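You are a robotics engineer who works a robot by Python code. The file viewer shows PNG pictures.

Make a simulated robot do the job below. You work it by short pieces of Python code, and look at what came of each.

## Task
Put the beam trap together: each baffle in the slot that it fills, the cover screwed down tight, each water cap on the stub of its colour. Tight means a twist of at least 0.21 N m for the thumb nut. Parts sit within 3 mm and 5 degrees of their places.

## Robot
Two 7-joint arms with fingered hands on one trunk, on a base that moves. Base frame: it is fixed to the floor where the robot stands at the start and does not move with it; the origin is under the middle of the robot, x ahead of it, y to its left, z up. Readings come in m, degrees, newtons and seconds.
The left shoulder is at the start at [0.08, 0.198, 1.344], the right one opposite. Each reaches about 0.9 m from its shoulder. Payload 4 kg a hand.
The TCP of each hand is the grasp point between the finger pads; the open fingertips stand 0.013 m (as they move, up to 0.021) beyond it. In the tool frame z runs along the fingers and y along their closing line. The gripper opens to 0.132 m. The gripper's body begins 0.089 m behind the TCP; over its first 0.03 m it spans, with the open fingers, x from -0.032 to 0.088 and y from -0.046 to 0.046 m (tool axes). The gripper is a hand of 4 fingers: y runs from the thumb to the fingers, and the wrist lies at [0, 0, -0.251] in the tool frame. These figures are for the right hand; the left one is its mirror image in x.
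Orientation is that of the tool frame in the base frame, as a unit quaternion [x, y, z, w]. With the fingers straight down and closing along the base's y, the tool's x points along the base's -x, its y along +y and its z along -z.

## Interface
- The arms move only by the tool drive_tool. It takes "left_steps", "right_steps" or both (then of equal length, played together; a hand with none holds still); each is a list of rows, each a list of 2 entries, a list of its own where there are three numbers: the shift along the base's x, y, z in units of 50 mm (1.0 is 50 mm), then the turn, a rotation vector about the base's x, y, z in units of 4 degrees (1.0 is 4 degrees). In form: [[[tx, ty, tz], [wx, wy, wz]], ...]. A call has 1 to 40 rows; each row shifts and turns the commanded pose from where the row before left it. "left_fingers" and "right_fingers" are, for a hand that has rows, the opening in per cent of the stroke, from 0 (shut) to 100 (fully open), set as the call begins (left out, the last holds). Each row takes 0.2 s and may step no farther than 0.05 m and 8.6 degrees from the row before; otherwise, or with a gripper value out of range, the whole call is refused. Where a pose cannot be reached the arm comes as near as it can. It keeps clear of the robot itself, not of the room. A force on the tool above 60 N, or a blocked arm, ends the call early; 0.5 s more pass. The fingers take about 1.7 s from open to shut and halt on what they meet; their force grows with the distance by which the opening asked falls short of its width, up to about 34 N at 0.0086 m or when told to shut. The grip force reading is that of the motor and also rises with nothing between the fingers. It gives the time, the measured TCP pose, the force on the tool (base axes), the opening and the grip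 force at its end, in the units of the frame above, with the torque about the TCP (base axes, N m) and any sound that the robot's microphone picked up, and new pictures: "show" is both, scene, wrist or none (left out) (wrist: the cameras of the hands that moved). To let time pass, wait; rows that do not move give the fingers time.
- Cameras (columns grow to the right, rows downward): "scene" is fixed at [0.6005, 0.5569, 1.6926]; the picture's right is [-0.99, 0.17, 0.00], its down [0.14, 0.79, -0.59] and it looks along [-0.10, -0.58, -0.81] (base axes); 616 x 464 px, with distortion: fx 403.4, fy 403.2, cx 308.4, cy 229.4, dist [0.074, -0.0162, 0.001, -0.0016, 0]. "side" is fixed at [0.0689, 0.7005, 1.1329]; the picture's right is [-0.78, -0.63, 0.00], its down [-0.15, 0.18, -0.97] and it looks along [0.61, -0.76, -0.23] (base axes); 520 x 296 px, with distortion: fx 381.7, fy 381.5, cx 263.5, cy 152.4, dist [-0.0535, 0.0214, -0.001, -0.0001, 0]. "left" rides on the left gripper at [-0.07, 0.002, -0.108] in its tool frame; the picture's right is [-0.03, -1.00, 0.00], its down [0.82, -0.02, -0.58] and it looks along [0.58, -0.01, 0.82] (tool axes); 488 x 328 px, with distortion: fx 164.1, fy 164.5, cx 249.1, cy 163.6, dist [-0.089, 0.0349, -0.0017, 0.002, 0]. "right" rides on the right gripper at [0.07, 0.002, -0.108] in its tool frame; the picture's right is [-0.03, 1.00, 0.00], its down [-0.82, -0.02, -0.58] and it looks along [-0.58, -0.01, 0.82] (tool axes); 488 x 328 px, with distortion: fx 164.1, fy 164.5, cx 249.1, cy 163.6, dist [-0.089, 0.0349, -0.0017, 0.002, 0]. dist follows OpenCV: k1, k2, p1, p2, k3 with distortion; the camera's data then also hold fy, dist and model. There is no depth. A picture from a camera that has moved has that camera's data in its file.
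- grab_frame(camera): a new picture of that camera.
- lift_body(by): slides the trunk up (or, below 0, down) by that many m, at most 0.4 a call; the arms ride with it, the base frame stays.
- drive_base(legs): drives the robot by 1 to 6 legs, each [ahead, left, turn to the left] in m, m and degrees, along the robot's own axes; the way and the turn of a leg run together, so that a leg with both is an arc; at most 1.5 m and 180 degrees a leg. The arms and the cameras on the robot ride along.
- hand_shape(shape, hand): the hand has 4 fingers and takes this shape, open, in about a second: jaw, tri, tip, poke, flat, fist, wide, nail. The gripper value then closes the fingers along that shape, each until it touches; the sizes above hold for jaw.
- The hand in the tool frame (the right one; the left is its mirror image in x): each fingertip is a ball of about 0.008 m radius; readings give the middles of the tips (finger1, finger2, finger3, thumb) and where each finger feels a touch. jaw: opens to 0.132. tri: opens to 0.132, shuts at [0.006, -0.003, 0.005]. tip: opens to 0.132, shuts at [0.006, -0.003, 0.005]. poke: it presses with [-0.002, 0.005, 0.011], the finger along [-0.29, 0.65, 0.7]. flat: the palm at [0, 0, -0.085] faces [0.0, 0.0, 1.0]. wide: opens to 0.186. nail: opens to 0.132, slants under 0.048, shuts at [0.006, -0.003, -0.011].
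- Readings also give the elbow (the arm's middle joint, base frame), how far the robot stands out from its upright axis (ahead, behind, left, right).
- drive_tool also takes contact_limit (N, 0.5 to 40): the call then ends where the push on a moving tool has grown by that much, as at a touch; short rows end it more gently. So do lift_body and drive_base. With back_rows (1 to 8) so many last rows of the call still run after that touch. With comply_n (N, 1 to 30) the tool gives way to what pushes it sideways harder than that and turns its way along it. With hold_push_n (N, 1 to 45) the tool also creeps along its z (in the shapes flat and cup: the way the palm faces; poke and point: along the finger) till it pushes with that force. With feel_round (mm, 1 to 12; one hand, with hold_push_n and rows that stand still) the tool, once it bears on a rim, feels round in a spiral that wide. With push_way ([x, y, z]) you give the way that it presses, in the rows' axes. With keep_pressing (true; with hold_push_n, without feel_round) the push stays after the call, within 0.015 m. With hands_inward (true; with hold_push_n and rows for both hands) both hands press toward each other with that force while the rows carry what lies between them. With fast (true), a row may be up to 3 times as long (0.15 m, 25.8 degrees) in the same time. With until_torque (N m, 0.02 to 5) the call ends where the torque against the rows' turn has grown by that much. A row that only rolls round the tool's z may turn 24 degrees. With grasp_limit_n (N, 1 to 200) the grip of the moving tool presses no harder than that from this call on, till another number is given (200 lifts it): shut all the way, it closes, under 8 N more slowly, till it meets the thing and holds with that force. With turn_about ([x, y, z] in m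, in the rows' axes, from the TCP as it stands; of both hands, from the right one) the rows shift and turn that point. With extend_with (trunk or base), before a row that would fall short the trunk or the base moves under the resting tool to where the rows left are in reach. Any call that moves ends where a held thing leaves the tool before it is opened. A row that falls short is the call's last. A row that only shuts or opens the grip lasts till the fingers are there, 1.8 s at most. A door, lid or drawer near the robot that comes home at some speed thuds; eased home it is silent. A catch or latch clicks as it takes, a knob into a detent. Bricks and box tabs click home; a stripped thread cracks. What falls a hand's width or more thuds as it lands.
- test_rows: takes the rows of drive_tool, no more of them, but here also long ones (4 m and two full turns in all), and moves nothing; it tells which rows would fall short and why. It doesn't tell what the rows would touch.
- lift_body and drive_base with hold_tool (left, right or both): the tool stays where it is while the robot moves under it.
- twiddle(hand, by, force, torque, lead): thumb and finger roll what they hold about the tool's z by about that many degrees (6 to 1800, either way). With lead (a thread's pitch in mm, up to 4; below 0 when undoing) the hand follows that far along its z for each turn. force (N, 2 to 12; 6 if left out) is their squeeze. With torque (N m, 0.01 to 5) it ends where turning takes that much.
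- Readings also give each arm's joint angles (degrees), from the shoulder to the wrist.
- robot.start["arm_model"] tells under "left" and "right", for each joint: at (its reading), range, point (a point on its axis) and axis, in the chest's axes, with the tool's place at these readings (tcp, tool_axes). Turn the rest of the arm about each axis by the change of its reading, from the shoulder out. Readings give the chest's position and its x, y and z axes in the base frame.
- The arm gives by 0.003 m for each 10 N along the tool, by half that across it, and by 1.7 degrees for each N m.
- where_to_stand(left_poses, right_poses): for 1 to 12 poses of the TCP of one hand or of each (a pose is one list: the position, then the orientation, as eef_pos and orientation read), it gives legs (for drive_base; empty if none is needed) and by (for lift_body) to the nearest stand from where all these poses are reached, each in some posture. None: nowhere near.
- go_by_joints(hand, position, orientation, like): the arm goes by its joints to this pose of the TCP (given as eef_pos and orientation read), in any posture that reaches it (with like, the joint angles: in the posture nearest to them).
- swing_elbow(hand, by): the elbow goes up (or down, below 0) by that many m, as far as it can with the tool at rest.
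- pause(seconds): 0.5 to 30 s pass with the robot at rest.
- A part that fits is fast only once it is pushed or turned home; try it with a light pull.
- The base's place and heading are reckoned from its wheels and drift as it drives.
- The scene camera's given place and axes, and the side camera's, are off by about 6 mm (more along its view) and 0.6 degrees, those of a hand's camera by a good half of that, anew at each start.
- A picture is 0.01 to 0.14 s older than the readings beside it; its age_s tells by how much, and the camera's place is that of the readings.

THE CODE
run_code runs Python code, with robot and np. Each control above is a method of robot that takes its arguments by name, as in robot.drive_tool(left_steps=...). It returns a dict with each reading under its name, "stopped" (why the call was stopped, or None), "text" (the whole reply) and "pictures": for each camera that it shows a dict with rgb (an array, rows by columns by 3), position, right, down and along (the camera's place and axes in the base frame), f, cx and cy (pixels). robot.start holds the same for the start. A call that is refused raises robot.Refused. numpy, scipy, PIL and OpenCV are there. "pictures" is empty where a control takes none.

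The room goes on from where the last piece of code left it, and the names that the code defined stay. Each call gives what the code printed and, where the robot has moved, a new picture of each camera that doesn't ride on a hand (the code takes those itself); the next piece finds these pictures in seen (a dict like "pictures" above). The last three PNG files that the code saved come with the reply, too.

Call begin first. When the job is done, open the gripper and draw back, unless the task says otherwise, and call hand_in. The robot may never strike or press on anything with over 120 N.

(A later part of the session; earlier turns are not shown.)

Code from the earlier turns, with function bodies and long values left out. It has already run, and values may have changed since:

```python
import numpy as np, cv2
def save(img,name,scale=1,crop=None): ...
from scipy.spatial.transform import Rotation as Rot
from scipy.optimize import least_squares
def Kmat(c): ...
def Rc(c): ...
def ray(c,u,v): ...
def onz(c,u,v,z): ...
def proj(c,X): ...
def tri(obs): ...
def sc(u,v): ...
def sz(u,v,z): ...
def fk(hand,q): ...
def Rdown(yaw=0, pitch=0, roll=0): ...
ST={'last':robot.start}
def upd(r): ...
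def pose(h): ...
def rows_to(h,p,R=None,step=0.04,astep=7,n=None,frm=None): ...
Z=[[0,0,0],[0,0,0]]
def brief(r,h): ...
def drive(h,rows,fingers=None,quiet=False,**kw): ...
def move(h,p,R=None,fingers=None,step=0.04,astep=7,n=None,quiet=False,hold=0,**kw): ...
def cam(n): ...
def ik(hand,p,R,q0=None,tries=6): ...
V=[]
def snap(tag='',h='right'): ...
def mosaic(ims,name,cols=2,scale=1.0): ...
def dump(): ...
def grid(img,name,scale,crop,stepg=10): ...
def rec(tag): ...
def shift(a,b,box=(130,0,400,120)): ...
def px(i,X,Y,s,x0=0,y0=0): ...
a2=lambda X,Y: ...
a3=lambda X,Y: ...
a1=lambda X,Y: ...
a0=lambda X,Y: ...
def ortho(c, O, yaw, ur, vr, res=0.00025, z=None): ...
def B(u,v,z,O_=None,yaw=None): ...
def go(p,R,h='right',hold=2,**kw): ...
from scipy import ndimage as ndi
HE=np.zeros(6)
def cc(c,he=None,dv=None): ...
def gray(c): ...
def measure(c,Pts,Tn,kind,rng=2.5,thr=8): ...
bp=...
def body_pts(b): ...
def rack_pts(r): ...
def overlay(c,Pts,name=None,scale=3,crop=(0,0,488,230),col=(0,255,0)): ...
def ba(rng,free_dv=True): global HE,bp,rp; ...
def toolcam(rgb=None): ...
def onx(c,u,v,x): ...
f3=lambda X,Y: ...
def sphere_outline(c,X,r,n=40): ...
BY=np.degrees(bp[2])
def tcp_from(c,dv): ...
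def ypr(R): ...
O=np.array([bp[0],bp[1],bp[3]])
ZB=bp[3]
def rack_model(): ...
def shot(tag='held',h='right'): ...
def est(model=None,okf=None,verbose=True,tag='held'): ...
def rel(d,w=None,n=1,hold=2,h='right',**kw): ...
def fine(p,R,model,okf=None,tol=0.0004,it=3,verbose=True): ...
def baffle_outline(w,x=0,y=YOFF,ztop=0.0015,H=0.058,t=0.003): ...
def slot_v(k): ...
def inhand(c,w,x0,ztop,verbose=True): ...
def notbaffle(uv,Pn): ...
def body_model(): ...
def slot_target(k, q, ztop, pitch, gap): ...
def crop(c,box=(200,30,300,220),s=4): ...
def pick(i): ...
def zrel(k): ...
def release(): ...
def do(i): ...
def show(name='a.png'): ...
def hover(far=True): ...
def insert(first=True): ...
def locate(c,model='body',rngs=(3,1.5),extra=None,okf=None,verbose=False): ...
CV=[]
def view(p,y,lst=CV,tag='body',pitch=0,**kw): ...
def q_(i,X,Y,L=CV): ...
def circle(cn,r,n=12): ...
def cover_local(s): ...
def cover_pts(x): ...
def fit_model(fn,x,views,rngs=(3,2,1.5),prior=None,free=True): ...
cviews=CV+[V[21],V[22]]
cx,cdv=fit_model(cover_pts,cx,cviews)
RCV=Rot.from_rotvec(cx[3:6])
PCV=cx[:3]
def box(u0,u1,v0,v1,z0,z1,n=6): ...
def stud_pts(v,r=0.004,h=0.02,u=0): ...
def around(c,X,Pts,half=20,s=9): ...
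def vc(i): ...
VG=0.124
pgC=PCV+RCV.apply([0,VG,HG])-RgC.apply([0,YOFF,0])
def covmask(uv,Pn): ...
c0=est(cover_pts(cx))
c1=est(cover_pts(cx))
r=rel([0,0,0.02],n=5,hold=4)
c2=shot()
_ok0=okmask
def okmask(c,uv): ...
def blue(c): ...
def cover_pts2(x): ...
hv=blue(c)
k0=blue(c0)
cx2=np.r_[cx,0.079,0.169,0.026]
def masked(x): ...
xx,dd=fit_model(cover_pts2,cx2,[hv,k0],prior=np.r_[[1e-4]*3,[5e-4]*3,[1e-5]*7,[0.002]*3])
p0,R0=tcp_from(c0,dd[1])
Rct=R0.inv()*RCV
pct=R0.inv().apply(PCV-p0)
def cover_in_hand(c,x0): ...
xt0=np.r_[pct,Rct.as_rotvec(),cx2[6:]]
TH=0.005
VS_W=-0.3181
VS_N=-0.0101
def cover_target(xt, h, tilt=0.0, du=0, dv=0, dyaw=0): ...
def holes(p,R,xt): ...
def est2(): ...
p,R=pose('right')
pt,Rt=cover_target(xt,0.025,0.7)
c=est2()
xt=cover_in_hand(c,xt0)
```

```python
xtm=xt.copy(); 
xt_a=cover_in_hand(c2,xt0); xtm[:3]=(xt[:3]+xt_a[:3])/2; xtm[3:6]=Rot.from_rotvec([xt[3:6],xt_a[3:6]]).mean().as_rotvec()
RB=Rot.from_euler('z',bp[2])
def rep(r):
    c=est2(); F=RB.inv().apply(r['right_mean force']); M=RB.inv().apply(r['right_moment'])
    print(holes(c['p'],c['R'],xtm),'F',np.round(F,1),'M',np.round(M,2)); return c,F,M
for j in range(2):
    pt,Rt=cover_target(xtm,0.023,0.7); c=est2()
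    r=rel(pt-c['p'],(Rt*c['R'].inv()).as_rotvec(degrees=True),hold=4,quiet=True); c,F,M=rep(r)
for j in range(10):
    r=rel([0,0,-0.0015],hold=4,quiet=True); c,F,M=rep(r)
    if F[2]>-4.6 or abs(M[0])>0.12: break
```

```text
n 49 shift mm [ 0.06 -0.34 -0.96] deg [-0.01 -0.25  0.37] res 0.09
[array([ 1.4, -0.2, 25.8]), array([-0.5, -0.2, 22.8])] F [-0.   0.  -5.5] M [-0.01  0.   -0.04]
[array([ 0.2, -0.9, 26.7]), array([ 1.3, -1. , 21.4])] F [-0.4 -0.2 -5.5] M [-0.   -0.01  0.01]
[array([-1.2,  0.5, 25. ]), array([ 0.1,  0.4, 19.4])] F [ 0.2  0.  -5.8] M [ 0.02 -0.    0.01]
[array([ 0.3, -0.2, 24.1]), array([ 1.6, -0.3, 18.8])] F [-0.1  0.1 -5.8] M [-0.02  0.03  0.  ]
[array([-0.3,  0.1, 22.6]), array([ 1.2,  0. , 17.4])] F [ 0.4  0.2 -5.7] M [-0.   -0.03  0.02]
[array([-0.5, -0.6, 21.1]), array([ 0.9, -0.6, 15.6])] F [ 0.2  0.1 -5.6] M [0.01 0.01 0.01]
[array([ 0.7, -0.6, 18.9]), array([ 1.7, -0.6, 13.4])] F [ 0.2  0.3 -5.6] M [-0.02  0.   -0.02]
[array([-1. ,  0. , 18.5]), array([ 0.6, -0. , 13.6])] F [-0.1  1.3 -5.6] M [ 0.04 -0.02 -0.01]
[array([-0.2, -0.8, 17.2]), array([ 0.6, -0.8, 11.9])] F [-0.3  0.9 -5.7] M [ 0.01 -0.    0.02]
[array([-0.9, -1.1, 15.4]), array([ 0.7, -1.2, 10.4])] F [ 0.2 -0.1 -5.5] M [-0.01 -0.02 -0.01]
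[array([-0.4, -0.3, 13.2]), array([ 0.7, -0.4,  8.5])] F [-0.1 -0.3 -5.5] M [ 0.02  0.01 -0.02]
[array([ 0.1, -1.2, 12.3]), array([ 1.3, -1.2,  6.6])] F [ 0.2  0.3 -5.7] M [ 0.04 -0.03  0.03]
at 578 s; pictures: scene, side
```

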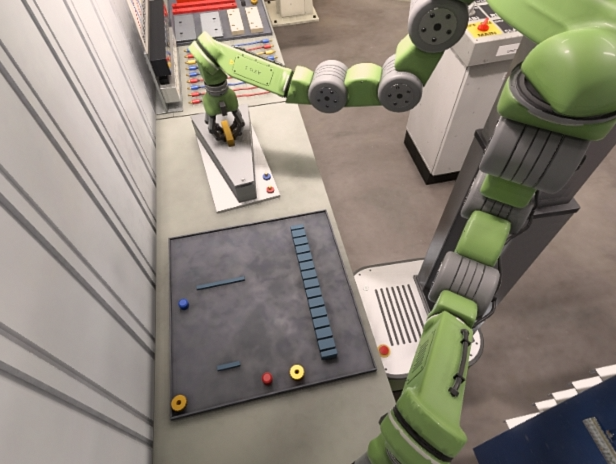

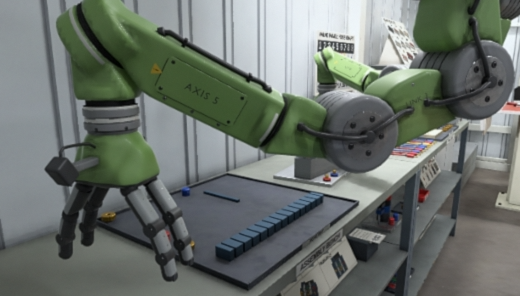

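```python
r=rel([0,0,-0.002],RB.apply([1.0,0,0]),hold=4,quiet=True); c,F,M=rep(r)
for j in range(12):
    r=rel([0,0,-0.0015],hold=4,quiet=True); c,F,M=rep(r)
    if F[2]>-0.5 or abs(M[0])>0.4: break
grid(c['rgb'],'a.png',6,(190,180,320,280))
```

```text
[array([-1.3,  0.2,  7.7]), array([-0.3,  0.2,  7.8])] F [ 0.2 -0.2 -5.4] M [0.   0.02 0.01]
[array([-0.9, -0.2,  6.3]), array([ 0.3, -0.2,  6.1])] F [ 0.3 -0.  -5.7] M [-0.01  0.   -0.05]
[array([0.7, 0.2, 5.2]), array([2.1, 0.2, 5.4])] F [-0.4 -0.2 -5.3] M [-0.01  0.02  0.02]
[array([-0.4,  1.1,  3.8]), array([0.6, 1.1, 3.6])] F [ 0.2  0.1 -5.5] M [0.   0.01 0.02]
[array([ 0.5, -0.6,  3. ]), array([ 1.7, -0.6,  3. ])] F [-0.2  0.1 -5.7] M [-0.   -0.02  0.02]
[array([-0.9,  0.5,  0.9]), array([0.7, 0.5, 0.9])] F [ 0.1 -0.2 -6. ] M [-0.06 -0.03  0.01]
[array([ 0.2, -0.5,  0. ]), array([ 1.5, -0.5,  0.1])] F [-0.3  0.3 -4.8] M [-0.02 -0.06 -0.01]
[array([ 0.3, -0.4, -0. ]), array([ 1.6, -0.4, -0.1])] F [-0.9 -0.5 -1.6] M [-0.02 -0.06  0.02]
[array([ 0.2, -1.1, -0.6]), array([ 1.5, -1.1, -1.8])] F [ 1.  -1.5  2.1] M [-0.07 -0.06 -0.1 ]
at 588 s; pictures: scene, side, a.png
```

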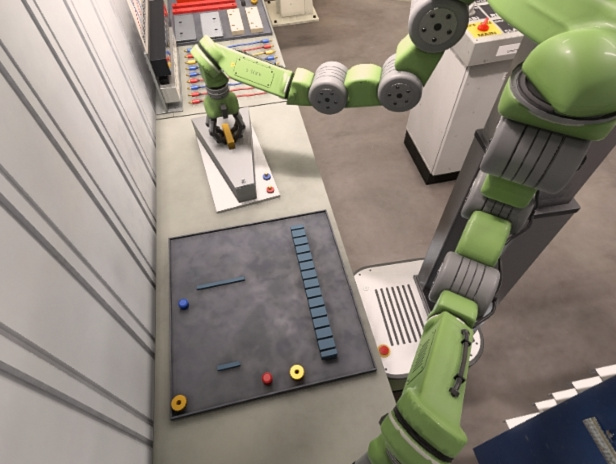

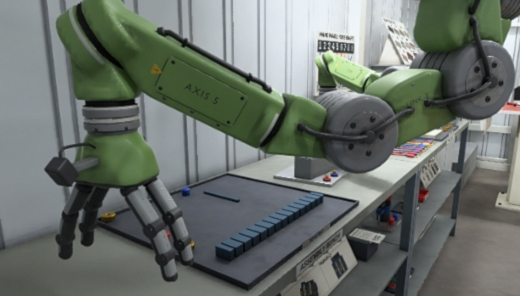

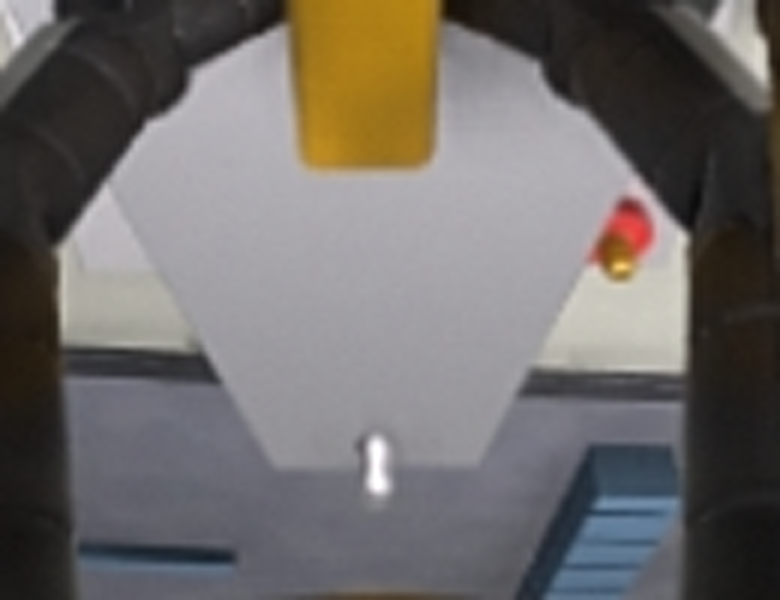

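```python
r=rel([0,0,0.001],hold=1,quiet=True)
r=drive('right',[Z]*5,fingers=36)
r=rel([0,0,0.06],n=4,hold=0)
go(B(-0.02,-0.2,0.93),Rdown(BY),fingers=100,hold=0)
go(B(-0.08,-0.16,0.91),Rdown(BY),hold=3); ca=shot('body')
go(B(0.03,-0.16,0.925),Rdown(BY),hold=3); cb=shot('body')
xs=np.r_[B(0,VS_W,ZB+TH),Rot.from_euler('z',bp[2]).as_rotvec(),cx[6:]]
mosaic([overlay(cc(k),cover_pts(xs)[0],None,3.2,b) for k,b in((ca,(20,60,460,250)),(cb,(20,0,460,190)))],'a.png',1)
```

```text
t=591.8 right p=[ 0.6998 -0.4235  0.8741] ypr=[100.   -0.5   0. ] F=[0.9, -0.2, 0.3] M=[-0.01, -0.01, 0.02] gap=0.047 gf=0.0 stop=None
t=593.1 right p=[ 0.7001 -0.4249  0.9314] ypr=[100.   -0.5   0. ] F=[0.3, 0.2, 0.0] M=[-0.02, -0.04, -0.03] gap=0.047 gf=0.0 stop=None
t=596.2 right p=[ 0.6793 -0.4365  0.9297] ypr=[ 9.6 -0.   0. ] F=[0.4, -0.6, -0.5] M=[0.01, 0.01, -0.02] gap=0.1308 gf=0.0 stop=None
t=598.4 right p=[ 0.6154 -0.404   0.9096] ypr=[ 9.4  0.2 -0.2] F=[-0.2, 0.5, -0.4] M=[0.01, 0.02, -0.04] gap=0.1308 gf=0.0 stop=None
t=600.1 right p=[ 0.7234 -0.3868  0.9248] ypr=[ 9.6 -0.2  0.1] F=[0.4, 0.0, -0.1] M=[-0.02, 0.02, 0.03] gap=0.1308 gf=0.0 stop=None
at 600 s; pictures: scene, side, a.png
```

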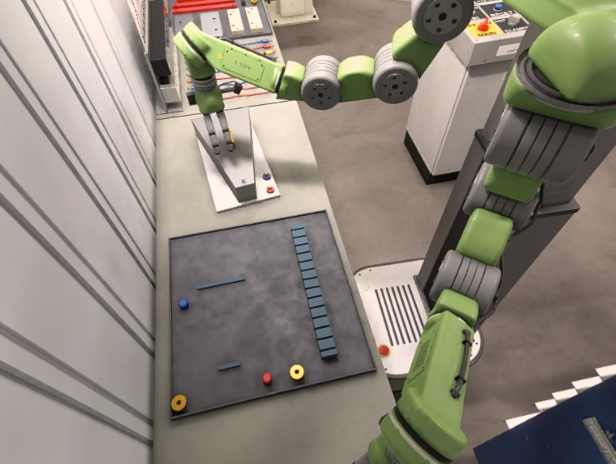

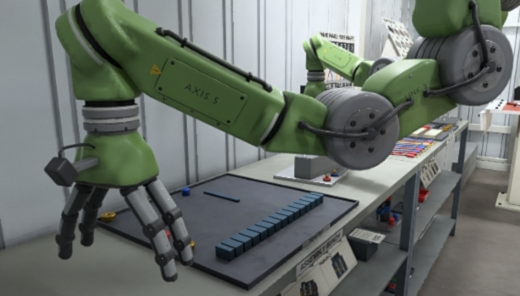

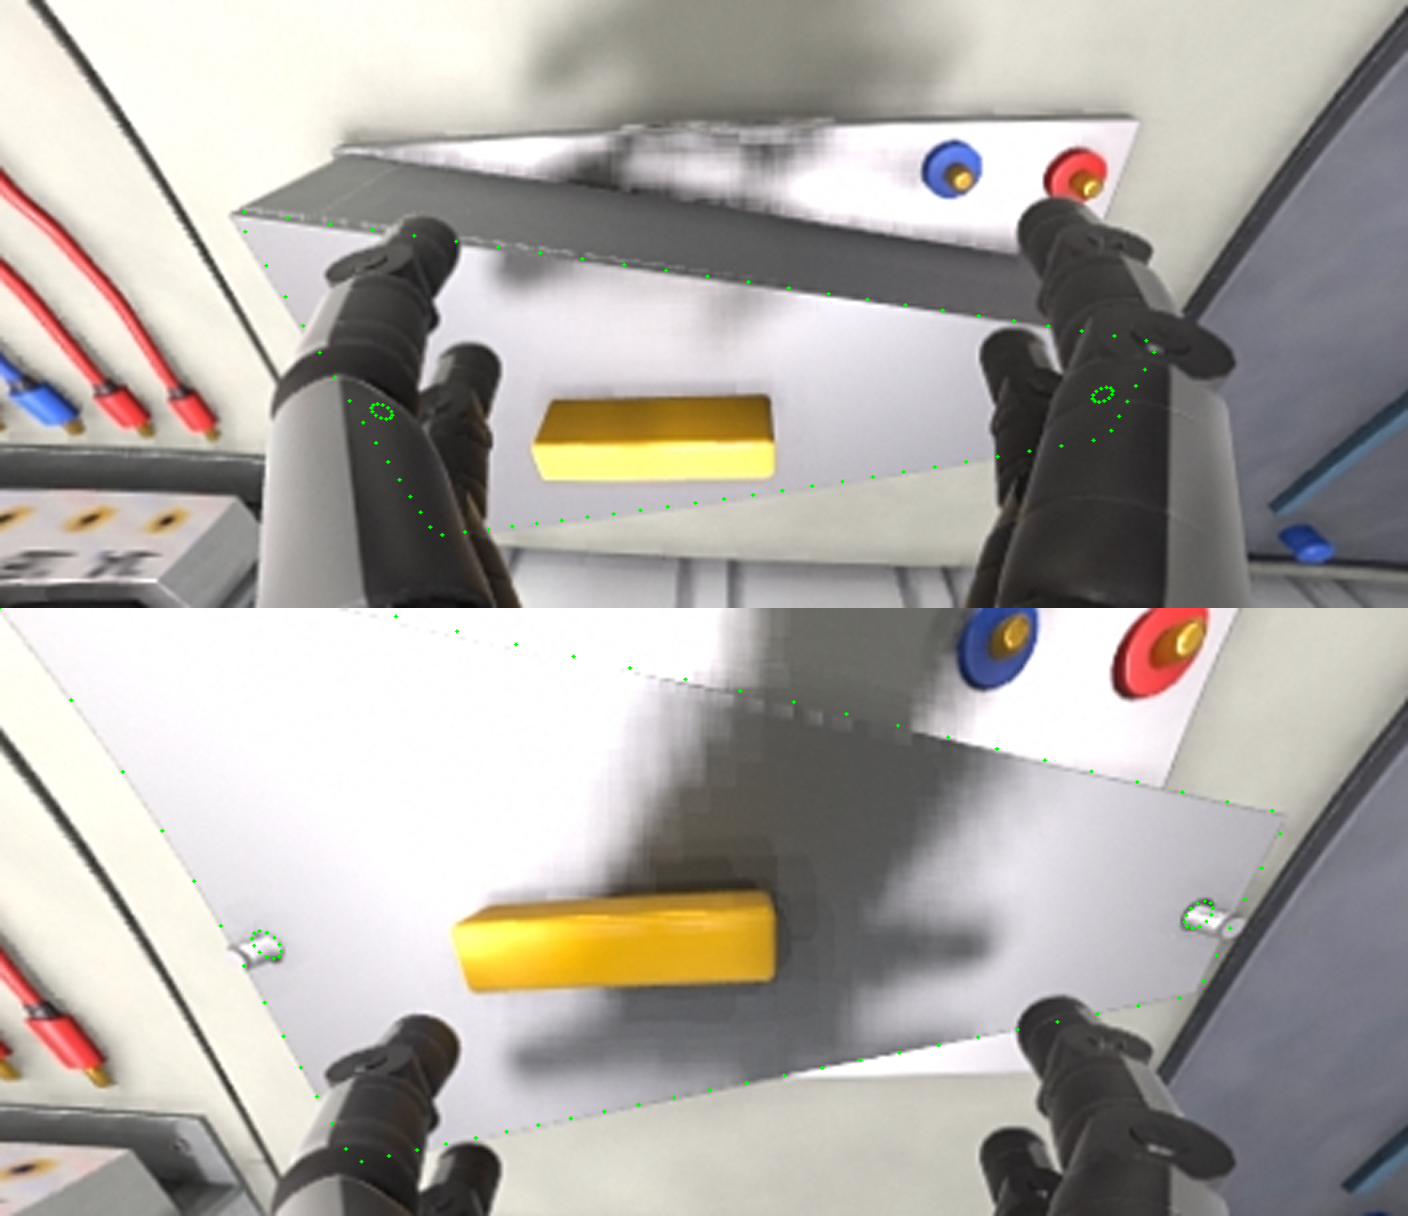

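```python
go([0.62,-0.50,0.935],Rdown(-10),hold=0)
LV=[]
def viewL(p,y,pitch=0,R=None):
    try: go(p,Rl(y,pitch) if R is None else R,h='left',hold=4,quiet=True)
    except RuntimeError: return None
    c=shot('body','left'); LV.append(c); return c
def Rl(y,pitch=0): return Rdown(y,pitch)*Rot.from_euler('z',180,degrees=True)   # left hand with its camera toward the robot at y=0
print(ST['last']['chest position'],pose('left')[0])
viewL([0.55,0.40,0.90],-20)
viewL([0.64,0.29,0.86],0); viewL([0.62,0.30,0.86],70); viewL([0.64,0.24,0.86],-60); viewL([0.70,0.27,0.86],0); viewL([0.78,0.30,0.86],10); viewL([0.78,0.27,0.86],45); viewL([0.78,0.08,0.86],0)
mosaic([v['rgb'][:240] for v in LV],'a.png',2,1.6); print([ypr(v['tR']) for v in LV],ST['last']['left_joint angles'])
```

```text
t=601.4 right p=[ 0.6193 -0.5016  0.9346] ypr=[-10.3   0.2  -0.2] F=[0.1, -0.1, 0.2] M=[0.04, -0.02, -0.04] gap=0.1308 gf=0.1 stop=None
[0.1362, -0.0401, 1.2941] [0.4641 0.4798 0.9094]
[array([159.85,   0.07,   0.25]), array([179.88,  -0.34,  -0.34]), array([-109.95,    0.09,   -0.07]), array([120.25,   0.14,   0.21]), array([179.66,  -0.34,   0.11]), array([-170.02,    0.21,   -0.25]), array([-134.72,   -0.  ,    0.  ]), array([-179.77,   -0.  ,   -0.23])] [-7.8, 42.0, 8.4, 55.4, 130.3, 133.8, 48.1]
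at 623 s; pictures: scene, side, a.png
```

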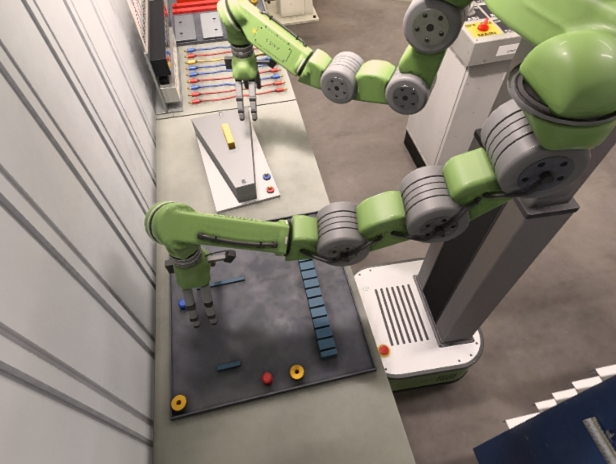

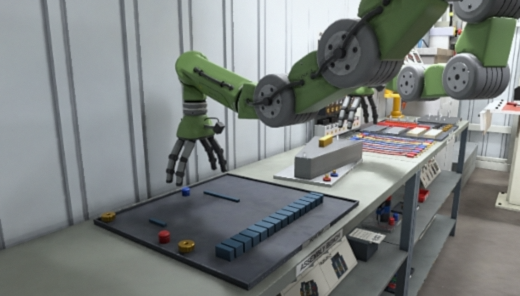

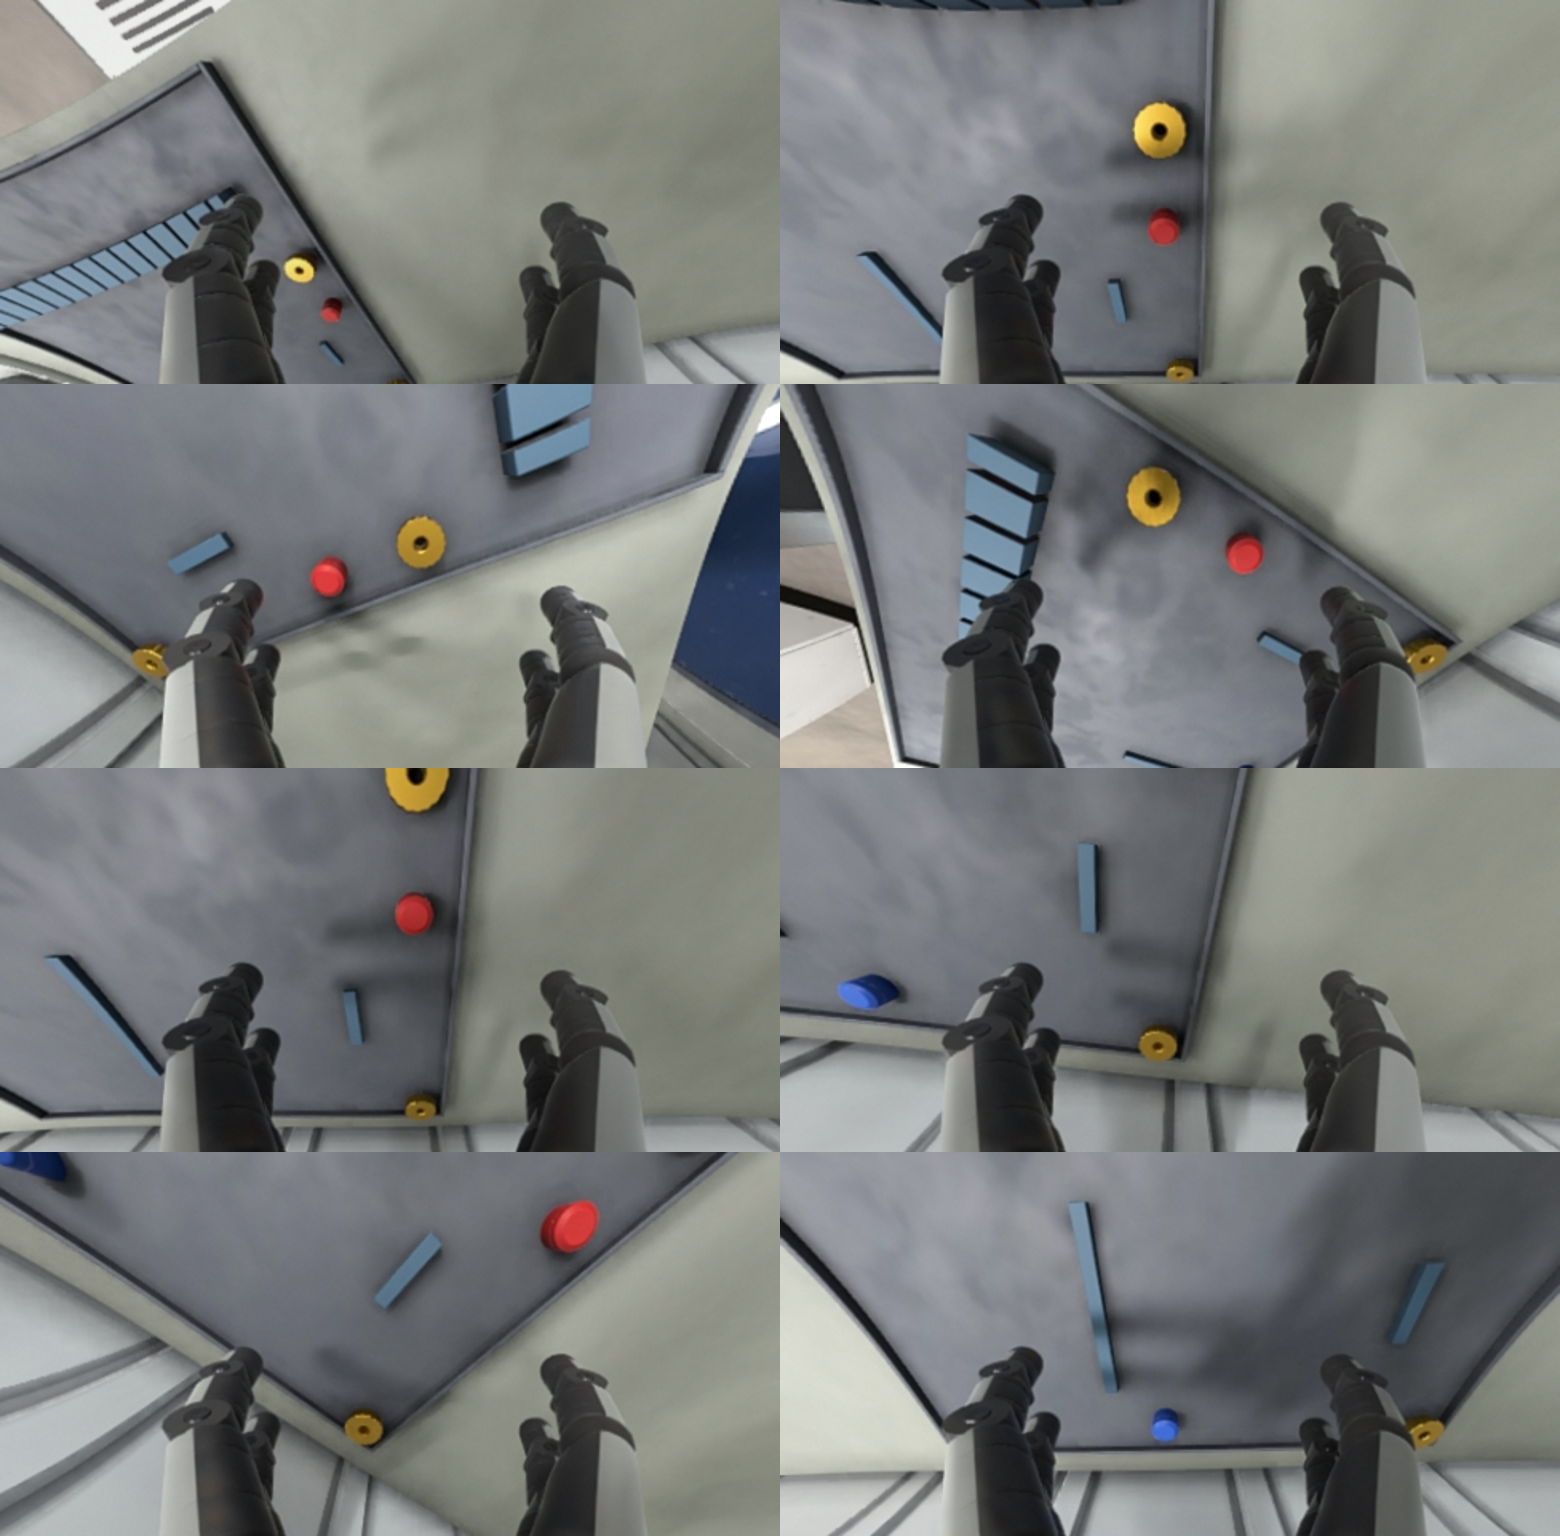

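```python
HEL=np.zeros(6)
tl=np.array([v['tR'].inv().apply(v['position']-v['tp']) for v in LV]); PTCL=tl.mean(0); RTCL=Rot.from_matrix([v['tR'].inv().as_matrix()@Rc(v) for v in LV]).mean(); print(PTCL)
def ch(c,dv=None,hel=None): return cc(c,(HEL if hel is None else hel) if c['hand']=='left' else HE,dv)
def score(img,col):
    im=img.astype(float); R,G_,B_=im[...,0],im[...,1],im[...,2]; s=R+G_+B_+30
    return {'gold':(np.minimum(R,G_*1.2)-B_)/s,'red':(R-np.maximum(G_,B_))/s,'blue':(B_-np.maximum(R,G_*0.8))/s}[col]
TH_={'gold':0.13,'red':0.16,'blue':0.15}
DIRS=np.c_[np.cos(np.arange(16)*np.pi/8),np.sin(np.arange(16)*np.pi/8)]
def cyl(x,y,z0,z1,r): return np.vstack([circle([x,y,z0],r,48)[0],circle([x,y,z1],r,48)[0]])
def support(c,cam_,P_,col,pad=7):
    uv=proj(cam_,P_); q=(P_.mean(0)-cam_['position'])@Rc(cam_)
    if q[2]<=0 or np.hypot(q[0],q[1])>1.6*q[2] or np.linalg.norm(q)>0.34: return None
    x0,y0=np.floor(uv.min(0)-pad).astype(int); x1,y1=np.ceil(uv.max(0)+pad).astype(int)
    if x0<0 or y0<0 or x1>488 or y1>328: return None
    if c['tag']=='body' and not _ok0(c,uv*[1,1]+[0,0]).all():
        u,v=uv.T
        if (((u>98)&(u<178)|(u>322)&(u<408))&(v>118)).any(): return None
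    sub=cv2.resize(np.ascontiguousarray(c['rgb'][y0:y1,x0:x1]),None,fx=6,fy=6,interpolation=cv2.INTER_LINEAR)
    m=score(sub,col)>TH_[col]; lab,n=ndi.label(m)
    if n==0: return None
    k=np.argmax(np.bincount(lab.ravel())[1:])+1; yy,xx=np.nonzero(lab==k)
    if len(xx)<400: return None
    p=np.c_[(xx+.5)/6-.5+x0,(yy+.5)/6-.5+y0]; return (p@DIRS.T).max(0)
objs={'nut1':('gold',[0.5973,0.2772,0.787,0.798,0.016]),'nut2':('gold',[0.850,0.313,0.787,0.798,0.016]),'red':('red',[0.6617,0.2799,0.787,0.802,0.011]),'blue':('blue',[0.8435,0.0694,0.787,0.802,0.011])}
allv=LV+CV+[V[i] for i in(15,16,17,18,19,20,21,22)]
obs=[]
for n,(col,x) in objs.items():
    for j,c in enumerate(allv):
        s=support(c,ch(c),cyl(*x),col,9)
        if s is not None: obs.append((n,j,s))
print([(n,j) for n,j,s in obs])
keys=list(objs)
def f(z,raw=False):
    out=[]
    for n,j,s in obs:
        x=z[7+5*keys.index(n):12+5*keys.index(n)]; e=(proj(ch(allv[j],None,z[:6]),cyl(*x))@DIRS.T).max(0)+z[6]-s
        out.append(e if raw else np.sign(e)*np.sqrt(np.log1p((e/.5)**2))*.4)
    if raw: return out
    return np.r_[np.concatenate(out),z[:3]/.004,z[3:6]/.007,z[6]/.3]
z=least_squares(f,np.r_[HEL,0,np.concatenate([objs[k][1] for k in keys])],x_scale=np.r_[[1e-3]*6,1,[1e-3]*20]).x
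HEL=z[:6]; print('HEL',HEL[:3]*1e3,np.degrees(HEL[3:]),z[6])
OB={k:z[7+5*i:12+5*i] for i,k in enumerate(keys)}
for k in keys: print(k,OB[k])
print([(n,j,round(float(np.abs(e).mean()),1)) for (n,j,s),e in zip(obs,f(z,True))])
ims=[around(ch(allv[j]),np.r_[OB[n][:2],0.793],cyl(*OB[n])[::4],24,8) for n,j in(('nut1',1),('nut1',2),('nut1',0),('nut1',14),('nut2',5),('nut2',6),('nut2',4),('nut2',7),('red',4),('red',6),('blue',5),('blue',7))]
mosaic(ims,'a.png',4)
```

```text
[-0.0693  0.0023 -0.1082]
[('nut1', 1), ('nut1', 2), ('nut1', 3), ('nut1', 11), ('nut1', 14), ('nut1', 15), ('nut1', 16), ('nut1', 17), ('nut1', 18), ('nut1', 22), ('nut2', 1), ('nut2', 4), ('nut2', 5), ('nut2', 6), ('red', 0), ('red', 1), ('red', 2), ('red', 3), ('red', 4), ('red', 6), ('red', 14), ('red', 15), ('red', 16), ('red', 17), ('red', 22), ('blue', 5), ('blue', 7), ('blue', 10), ('blue', 11), ('blue', 21), ('blue', 22)]
HEL [ 0.2233 -1.4999 -0.08  ] [ 0.1025 -0.2495 -0.1165] -0.026588410418791054
nut1 [0.5974 0.2766 0.7917 0.8013 0.0155]
nut2 [0.8456 0.2958 0.7933 0.8002 0.0168]
red [0.6618 0.2784 0.7885 0.8035 0.0112]
blue [0.8433 0.0694 0.7849 0.8028 0.0108]
[('nut1', 1, 0.5), ('nut1', 2, 0.3), ('nut1', 3, 0.3), ('nut1', 11, 1.0), ('nut1', 14, 0.5), ('nut1', 15, 0.7), ('nut1', 16, 0.4), ('nut1', 17, 0.3), ('nut1', 18, 6.2), ('nut1', 22, 1.4), ('nut2', 1, 0.4), ('nut2', 4, 0.4), ('nut2', 5, 0.8), ('nut2', 6, 0.6), ('red', 0, 0.5), ('red', 1, 0.3), ('red', 2, 0.4), ('red', 3, 0.3), ('red', 4, 0.7), ('red', 6, 0.3), ('red', 14, 0.3), ('red', 15, 0.4), ('red', 16, 0.3), ('red', 17, 0.6), ('red', 22, 1.2), ('blue', 5, 0.4), ('blue', 7, 0.6), ('blue', 10, 1.1), ('blue', 11, 1.2), ('blue', 21, 0.5), ('blue', 22, 0.4)]
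at 623 s; pictures: a.png
```

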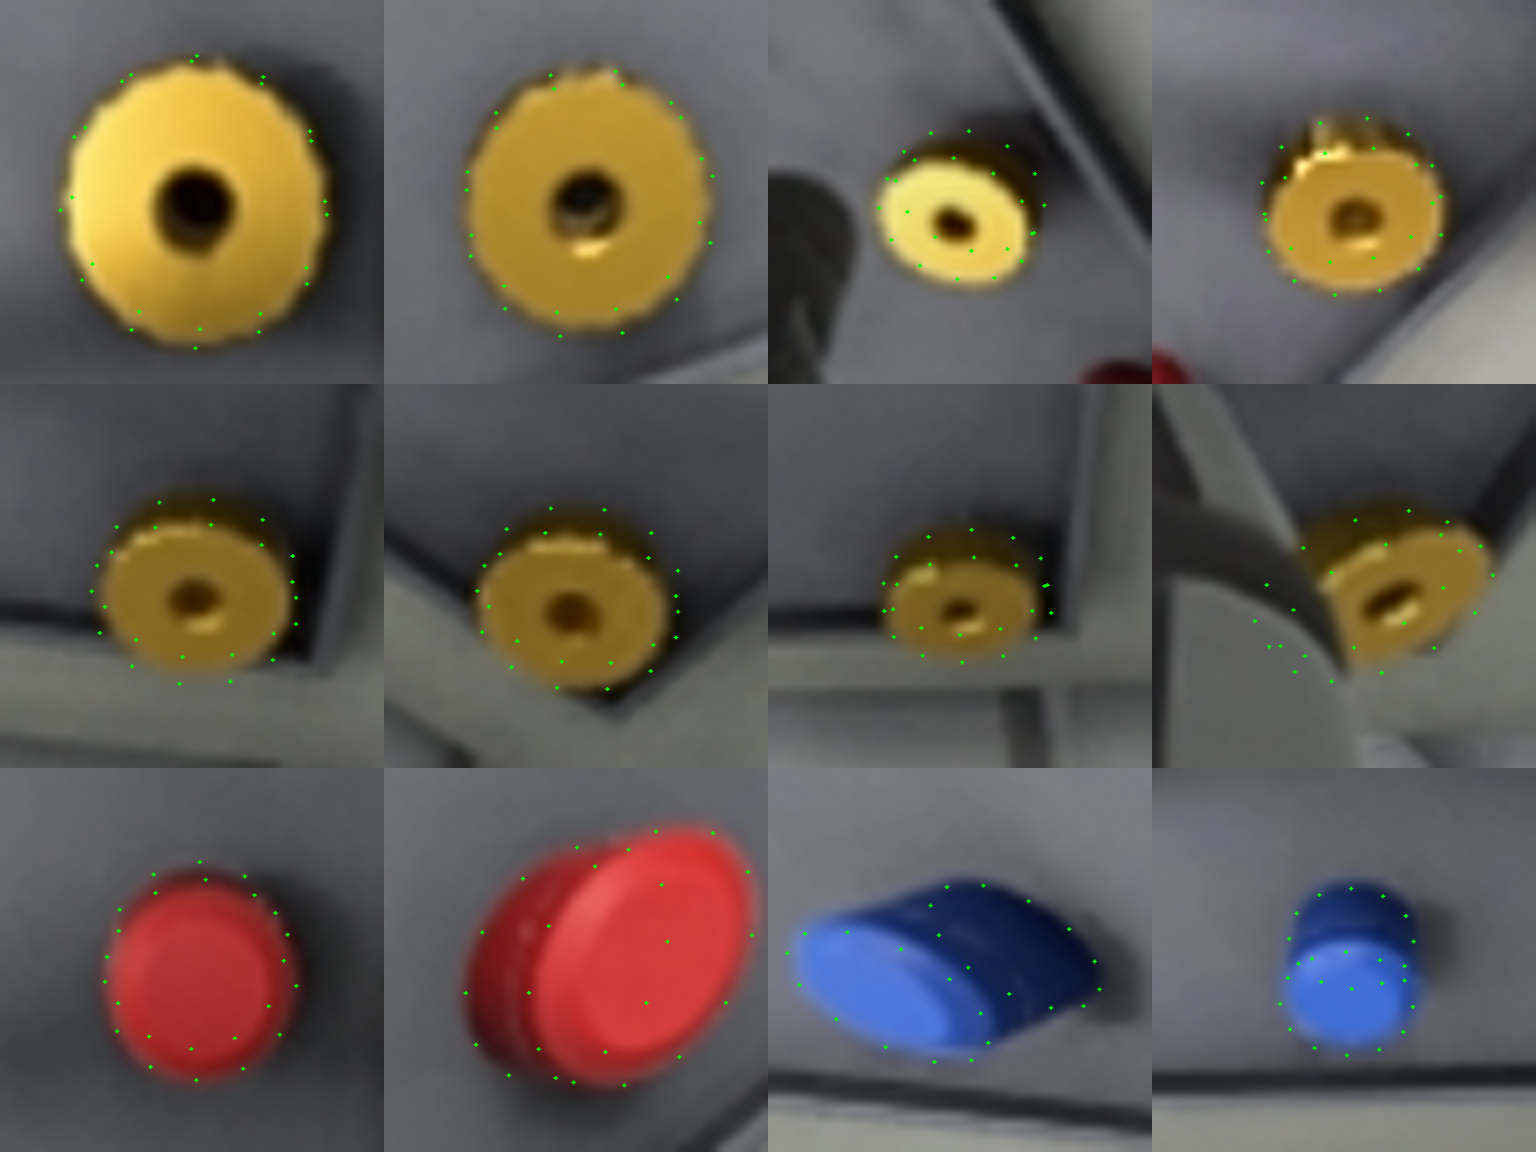

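```python
def l_(i,X,Y): return (ch(LV[i]),(X+.5)/1.6-.5,(Y+.5)/1.6-.5)
print('nut2 hole',tri([l_(5,378,278),l_(6,363,277),l_(4,420,342),l_(7,643,282),l_(3,646,275),l_(2,149,277),l_(1,400,373)]))
print('nut1 hole',tri([l_(1,379.5,131),l_(2,421,159),l_(3,373.5,114),l_(0,299,270)]))
print('tray corner outer top',tri([l_(5,407,293),l_(6,373,299),l_(3,683,259)]))
for i,X,Y in((5,400,315),(5,200,295),(5,700,345),(7,385,313),(7,60,318)): print('wall foot',onz(*l_(i,X,Y),0.785))
Ot=np.array([0.8456,0.2958,0.80])
mosaic([ortho(ch(LV[i]),Ot,3,(-0.05,0.07),(-0.06,0.06),0.0002,z) for z in(0.80,0.793) for i in(5,6)],'a.png',2)
```

```text
nut2 hole (array([0.8441, 0.2942, 0.801 ]), [[-1.4, 0.3], [0.8, -0.5], [0.3, 0.3], [-0.3, 1.4], [-0.9, 0.1], [2.5, 0.9], [-0.3, -0.0]])
nut1 hole (array([0.5974, 0.2761, 0.8015]), [[-0.9, 0.3], [0.2, 0.9], [0.1, 0.2], [-0.0, -0.3]])
tray corner outer top (array([0.8614, 0.3213, 0.7949]), [[-1.8, 0.7], [0.9, 0.3], [0.1, -1.2]])
wall foot [0.8977 0.3251 0.785 ]
wall foot [0.9131 0.1289 0.785 ]
wall foot [0.8817 0.675  0.785 ]
wall foot [0.8995 0.0691 0.785 ]
wall foot [ 0.9218 -0.2821  0.785 ]
at 623 s; pictures: a.png
```

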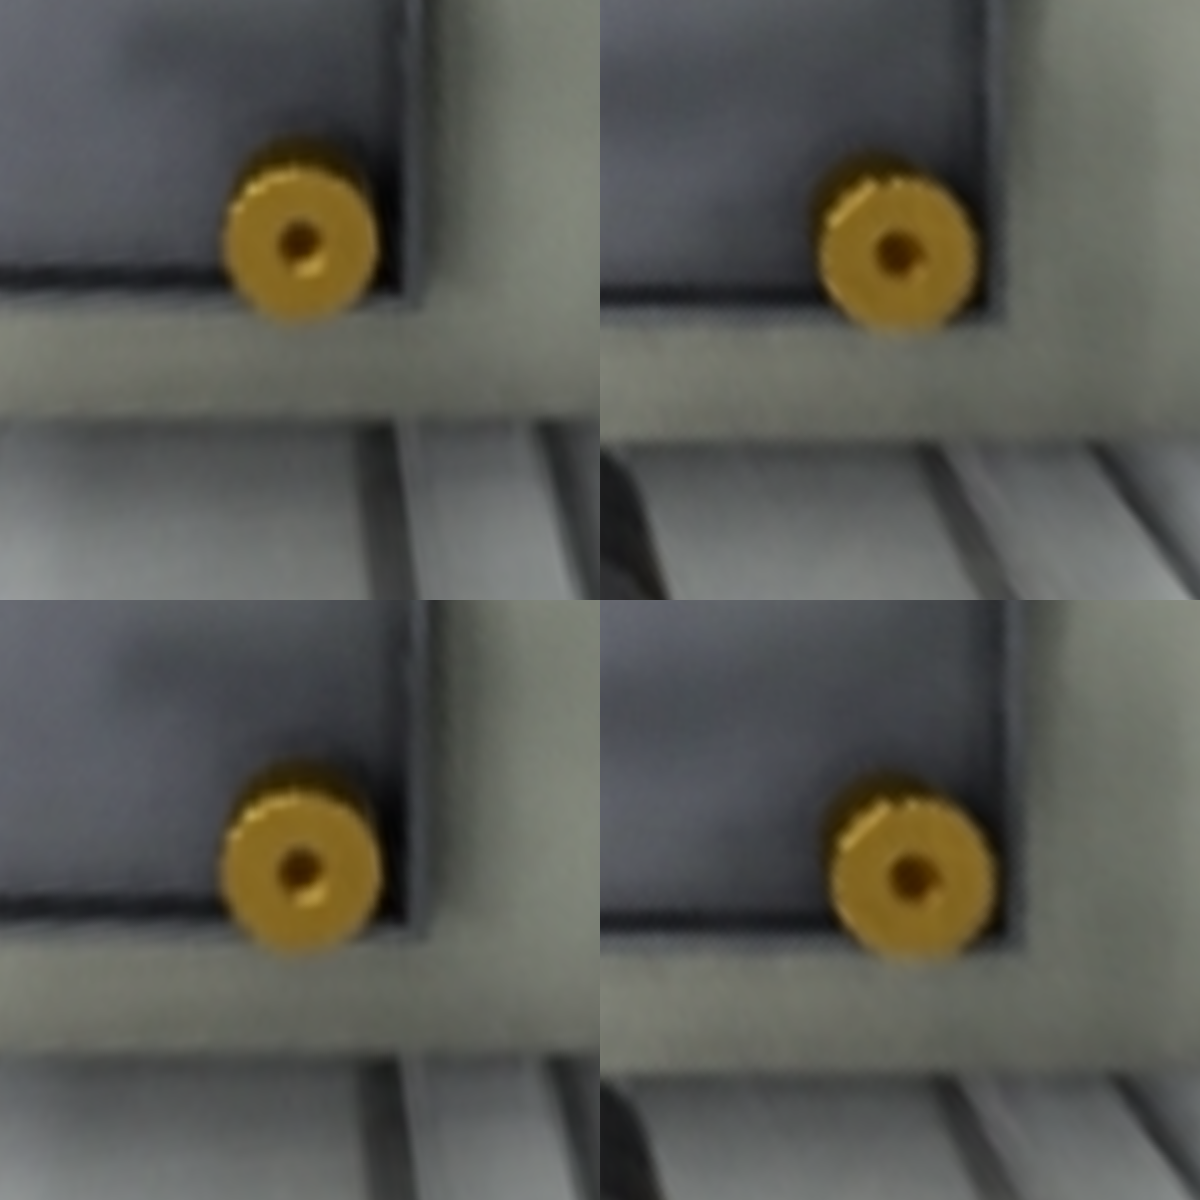

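```python
go([0.66,0.18,0.88],Rl(0),h='left',hold=0)
r=upd(robot.hand_shape(shape='tip',hand='left')); print(r['left_fingertips'],r['left_finger_gap'])
ims=[]
for g in(35,6):
    r=drive('left',[Z]*8,fingers=g); print(r['left_fingertips']); ims.append(cam('left')['rgb'][60:,80:420])
    ims.append(cv2.resize(cam('side')['rgb'][80:230,130:320],None,fx=1.79,fy=1.79,interpolation=cv2.INTER_CUBIC))
mosaic(ims,'a.png',2,2.2)
```

```text
t=624.7 left p=[0.6606 0.1774 0.8788] ypr=[179.5  -0.    0.5] F=[0.6, -0.4, -0.2] M=[-0.04, 0.02, 0.01] gap=0.132 gf=0.0 stop=None
[[-0.0178, 0.0742, 0.0054], [0.018, 0.0746, 0.0047], [0.0179, -0.0739, 0.0049], [-0.0188, -0.0743, 0.0045]] 0.132
t=629.0 left p=[0.66   0.1783 0.8789] ypr=[179.5   0.1   0.2] F=[-0.8, -0.3, -1.1] M=[0.01, 0.0, 0.02] gap=0.0461 gf=0.0 stop=None
[[-0.0179, 0.031, 0.0048], [0.0178, 0.0309, 0.0052], [0.0174, -0.0318, 0.0047], [-0.0186, -0.0316, 0.0048]]
t=631.8 left p=[0.66   0.1783 0.8789] ypr=[179.5   0.1   0.2] F=[0.2, 0.4, -0.4] M=[0.01, 0.0, 0.0] gap=0.0084 gf=0.0 stop=None
[[-0.0181, 0.0122, 0.0042], [0.0179, 0.0125, 0.0054], [0.0178, -0.0116, 0.0046], [-0.0182, -0.0119, 0.0041]]
at 632 s; pictures: scene, side, a.png
```

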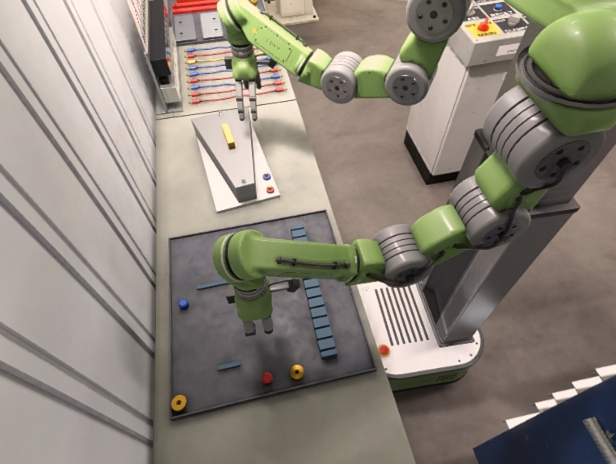

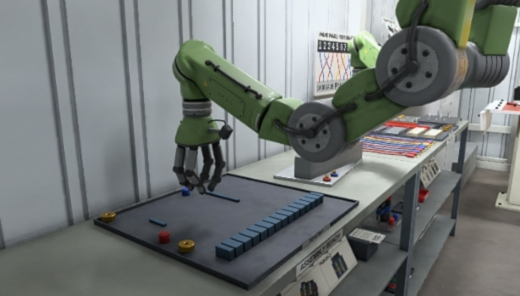

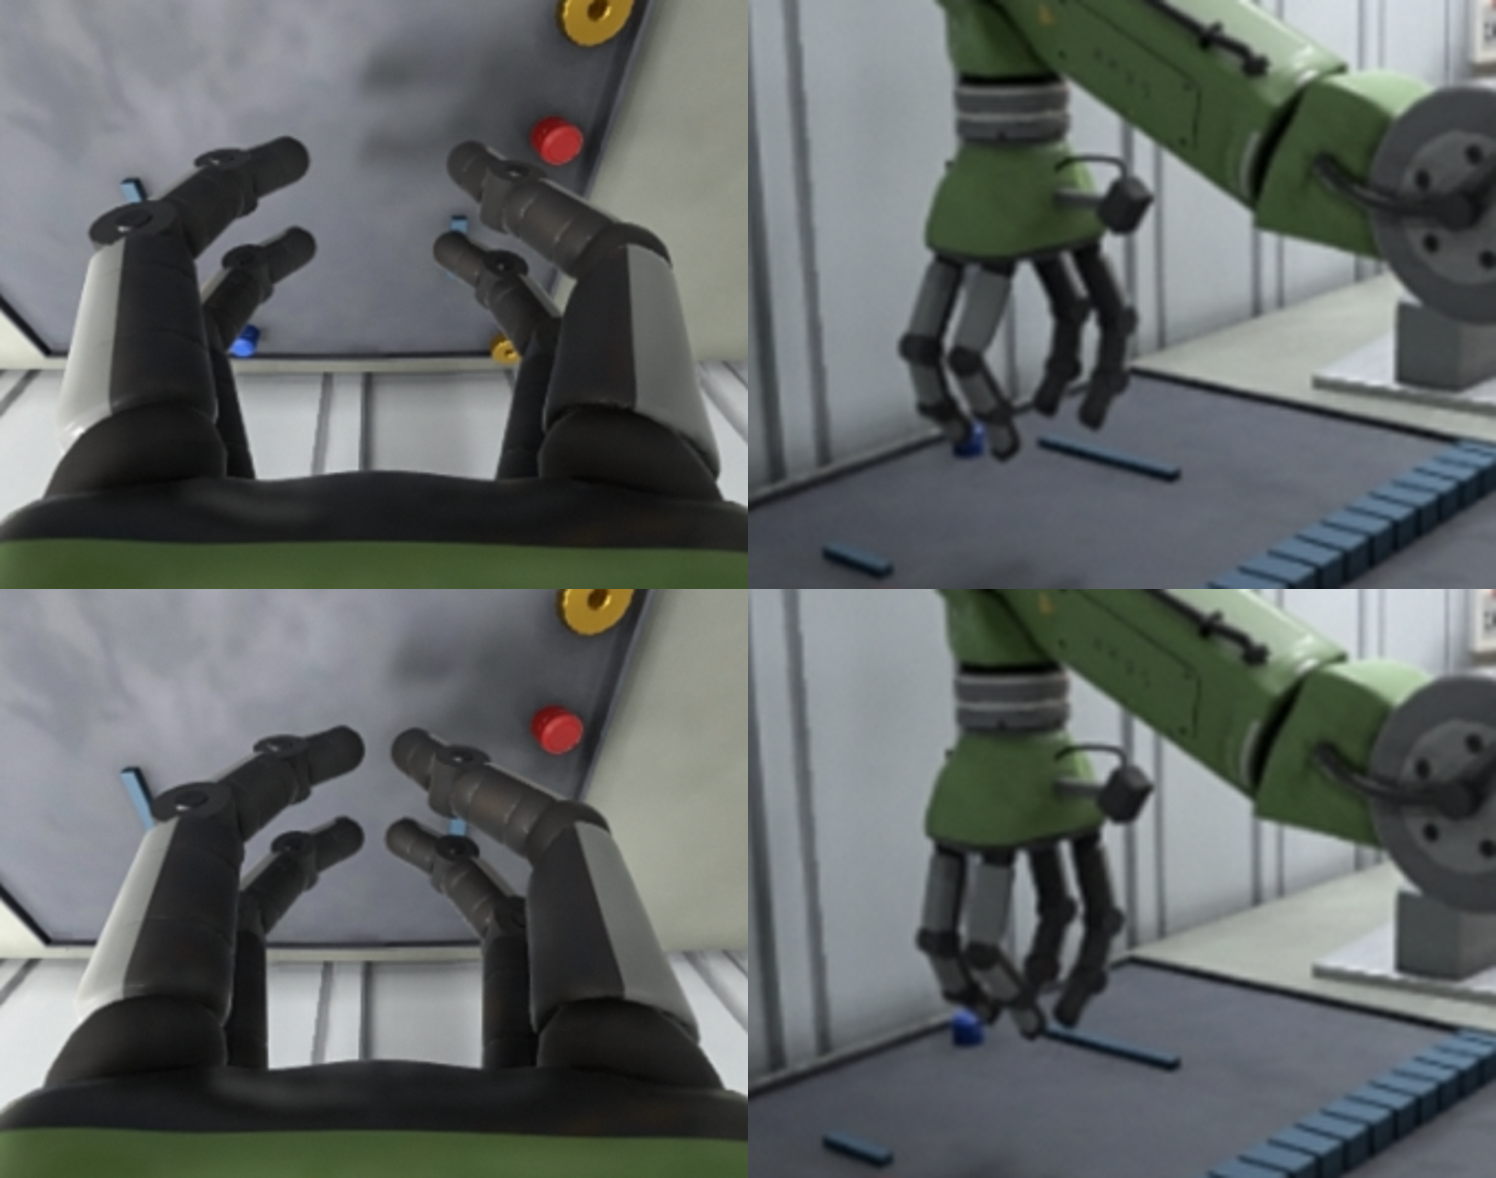

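```python
print('\n'.join(l for l in ST['last']['text'].split('\n') if not l.startswith('right')))
ims=[]
def two(): ims.append(cam('left')['rgb'][60:,80:420]); ims.append(cv2.resize(cam('side')['rgb'][80:230,130:320],None,fx=1.79,fy=1.79,interpolation=cv2.INTER_CUBIC))
r=upd(robot.hand_shape(shape='nail',hand='left')); print(r['left_shape'],r['left_fingertips'],r['left_finger_gap'])
for g in(34,24,10):
    r=drive('left',[Z]*6,fingers=g); print(r['left_fingertips'])
    if g==24: two()
r=upd(robot.hand_shape(shape='poke',hand='left')); print(r['left_shape'],r['left_fingertips'],r['left_finger_gap']); two()
mosaic(ims,'a.png',2,2.2)
```

```text
t: 631.8
left_eef_pos: [0.66, 0.1783, 0.8789]
left_orientation: [1.0, -0.004, -0.001, 0.002]
left_wrist_force: [0.2, 0.4, -0.4]
left_mean force: [-0.03, -0.08, -0.18]
left_moment: [0.01, 0.0, 0.0]
left_finger_gap: 0.0084
left_gripper_force: 0.0
left_shape: tip
left_fingertips: [[-0.0181, 0.0122, 0.0042], [0.0179, 0.0125, 0.0054], [0.0178, -0.0116, 0.0046], [-0.0182, -0.0119, 0.0041]]
left_joint angles: [2.9, 5.1, 37.8, 73.2, 112.4, 157.1, 18.8]
left_elbow: [0.3651, 0.1647, 1.0328]
left joints allow a turn about the tool's z of: [210.0, -160.0]
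trunk travel left (down, up): [-0.705, 0.135]
robot x, y, heading: [0.1302, -0.0399, -0.2]
stands out: [0.584, 0.275, 0.275, 0.548]
chest position: [0.137, -0.0409, 1.294]
chest axes: [[1.0, 0.0015, -0.0025], [-0.0015, 1.0, 0.0007], [0.0025, -0.0007, 1.0]]
nail [[-0.0179, 0.0727, 0.0051], [0.0178, 0.0731, 0.0061], [0.0182, -0.0722, 0.006], [-0.0183, -0.0741, 0.0059]] 0.1242
t=635.8 left p=[0.66   0.1783 0.8789] ypr=[179.5   0.1   0.2] F=[-0.6, 0.8, 0.1] M=[0.0, 0.0, 0.01] gap=0.0476 gf=0.1 stop=None
[[-0.0175, 0.0315, -0.011], [0.0181, 0.0303, -0.0111], [0.0183, -0.0302, -0.0111], [-0.0186, -0.031, -0.0104]]
t=637.8 left p=[0.66   0.1783 0.8789] ypr=[179.5   0.1   0.2] F=[-0.1, -0.4, -0.2] M=[-0.03, 0.03, 0.01] gap=0.0301 gf=0.1 stop=None
[[-0.0182, 0.024, -0.0104], [0.0182, 0.0241, -0.0102], [0.0172, -0.0246, -0.0109], [-0.0169, -0.0242, -0.0107]]
t=639.8 left p=[0.66   0.1783 0.8789] ypr=[179.5   0.1   0.2] F=[-0.2, 0.4, -0.3] M=[0.02, -0.01, 0.01] gap=0.0128 gf=0.1 stop=None
[[-0.0182, 0.0142, -0.0112], [0.018, 0.0147, -0.0103], [0.018, -0.0141, -0.0118], [-0.0178, -0.0151, -0.0112]]
poke [[-0.0185, 0.0101, -0.0283], [0.0174, 0.0087, -0.0311], [0.0178, -0.0092, -0.031], [-0.0014, 0.0037, 0.005]] 0.0001
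at 641 s; pictures: scene, side, a.png
```

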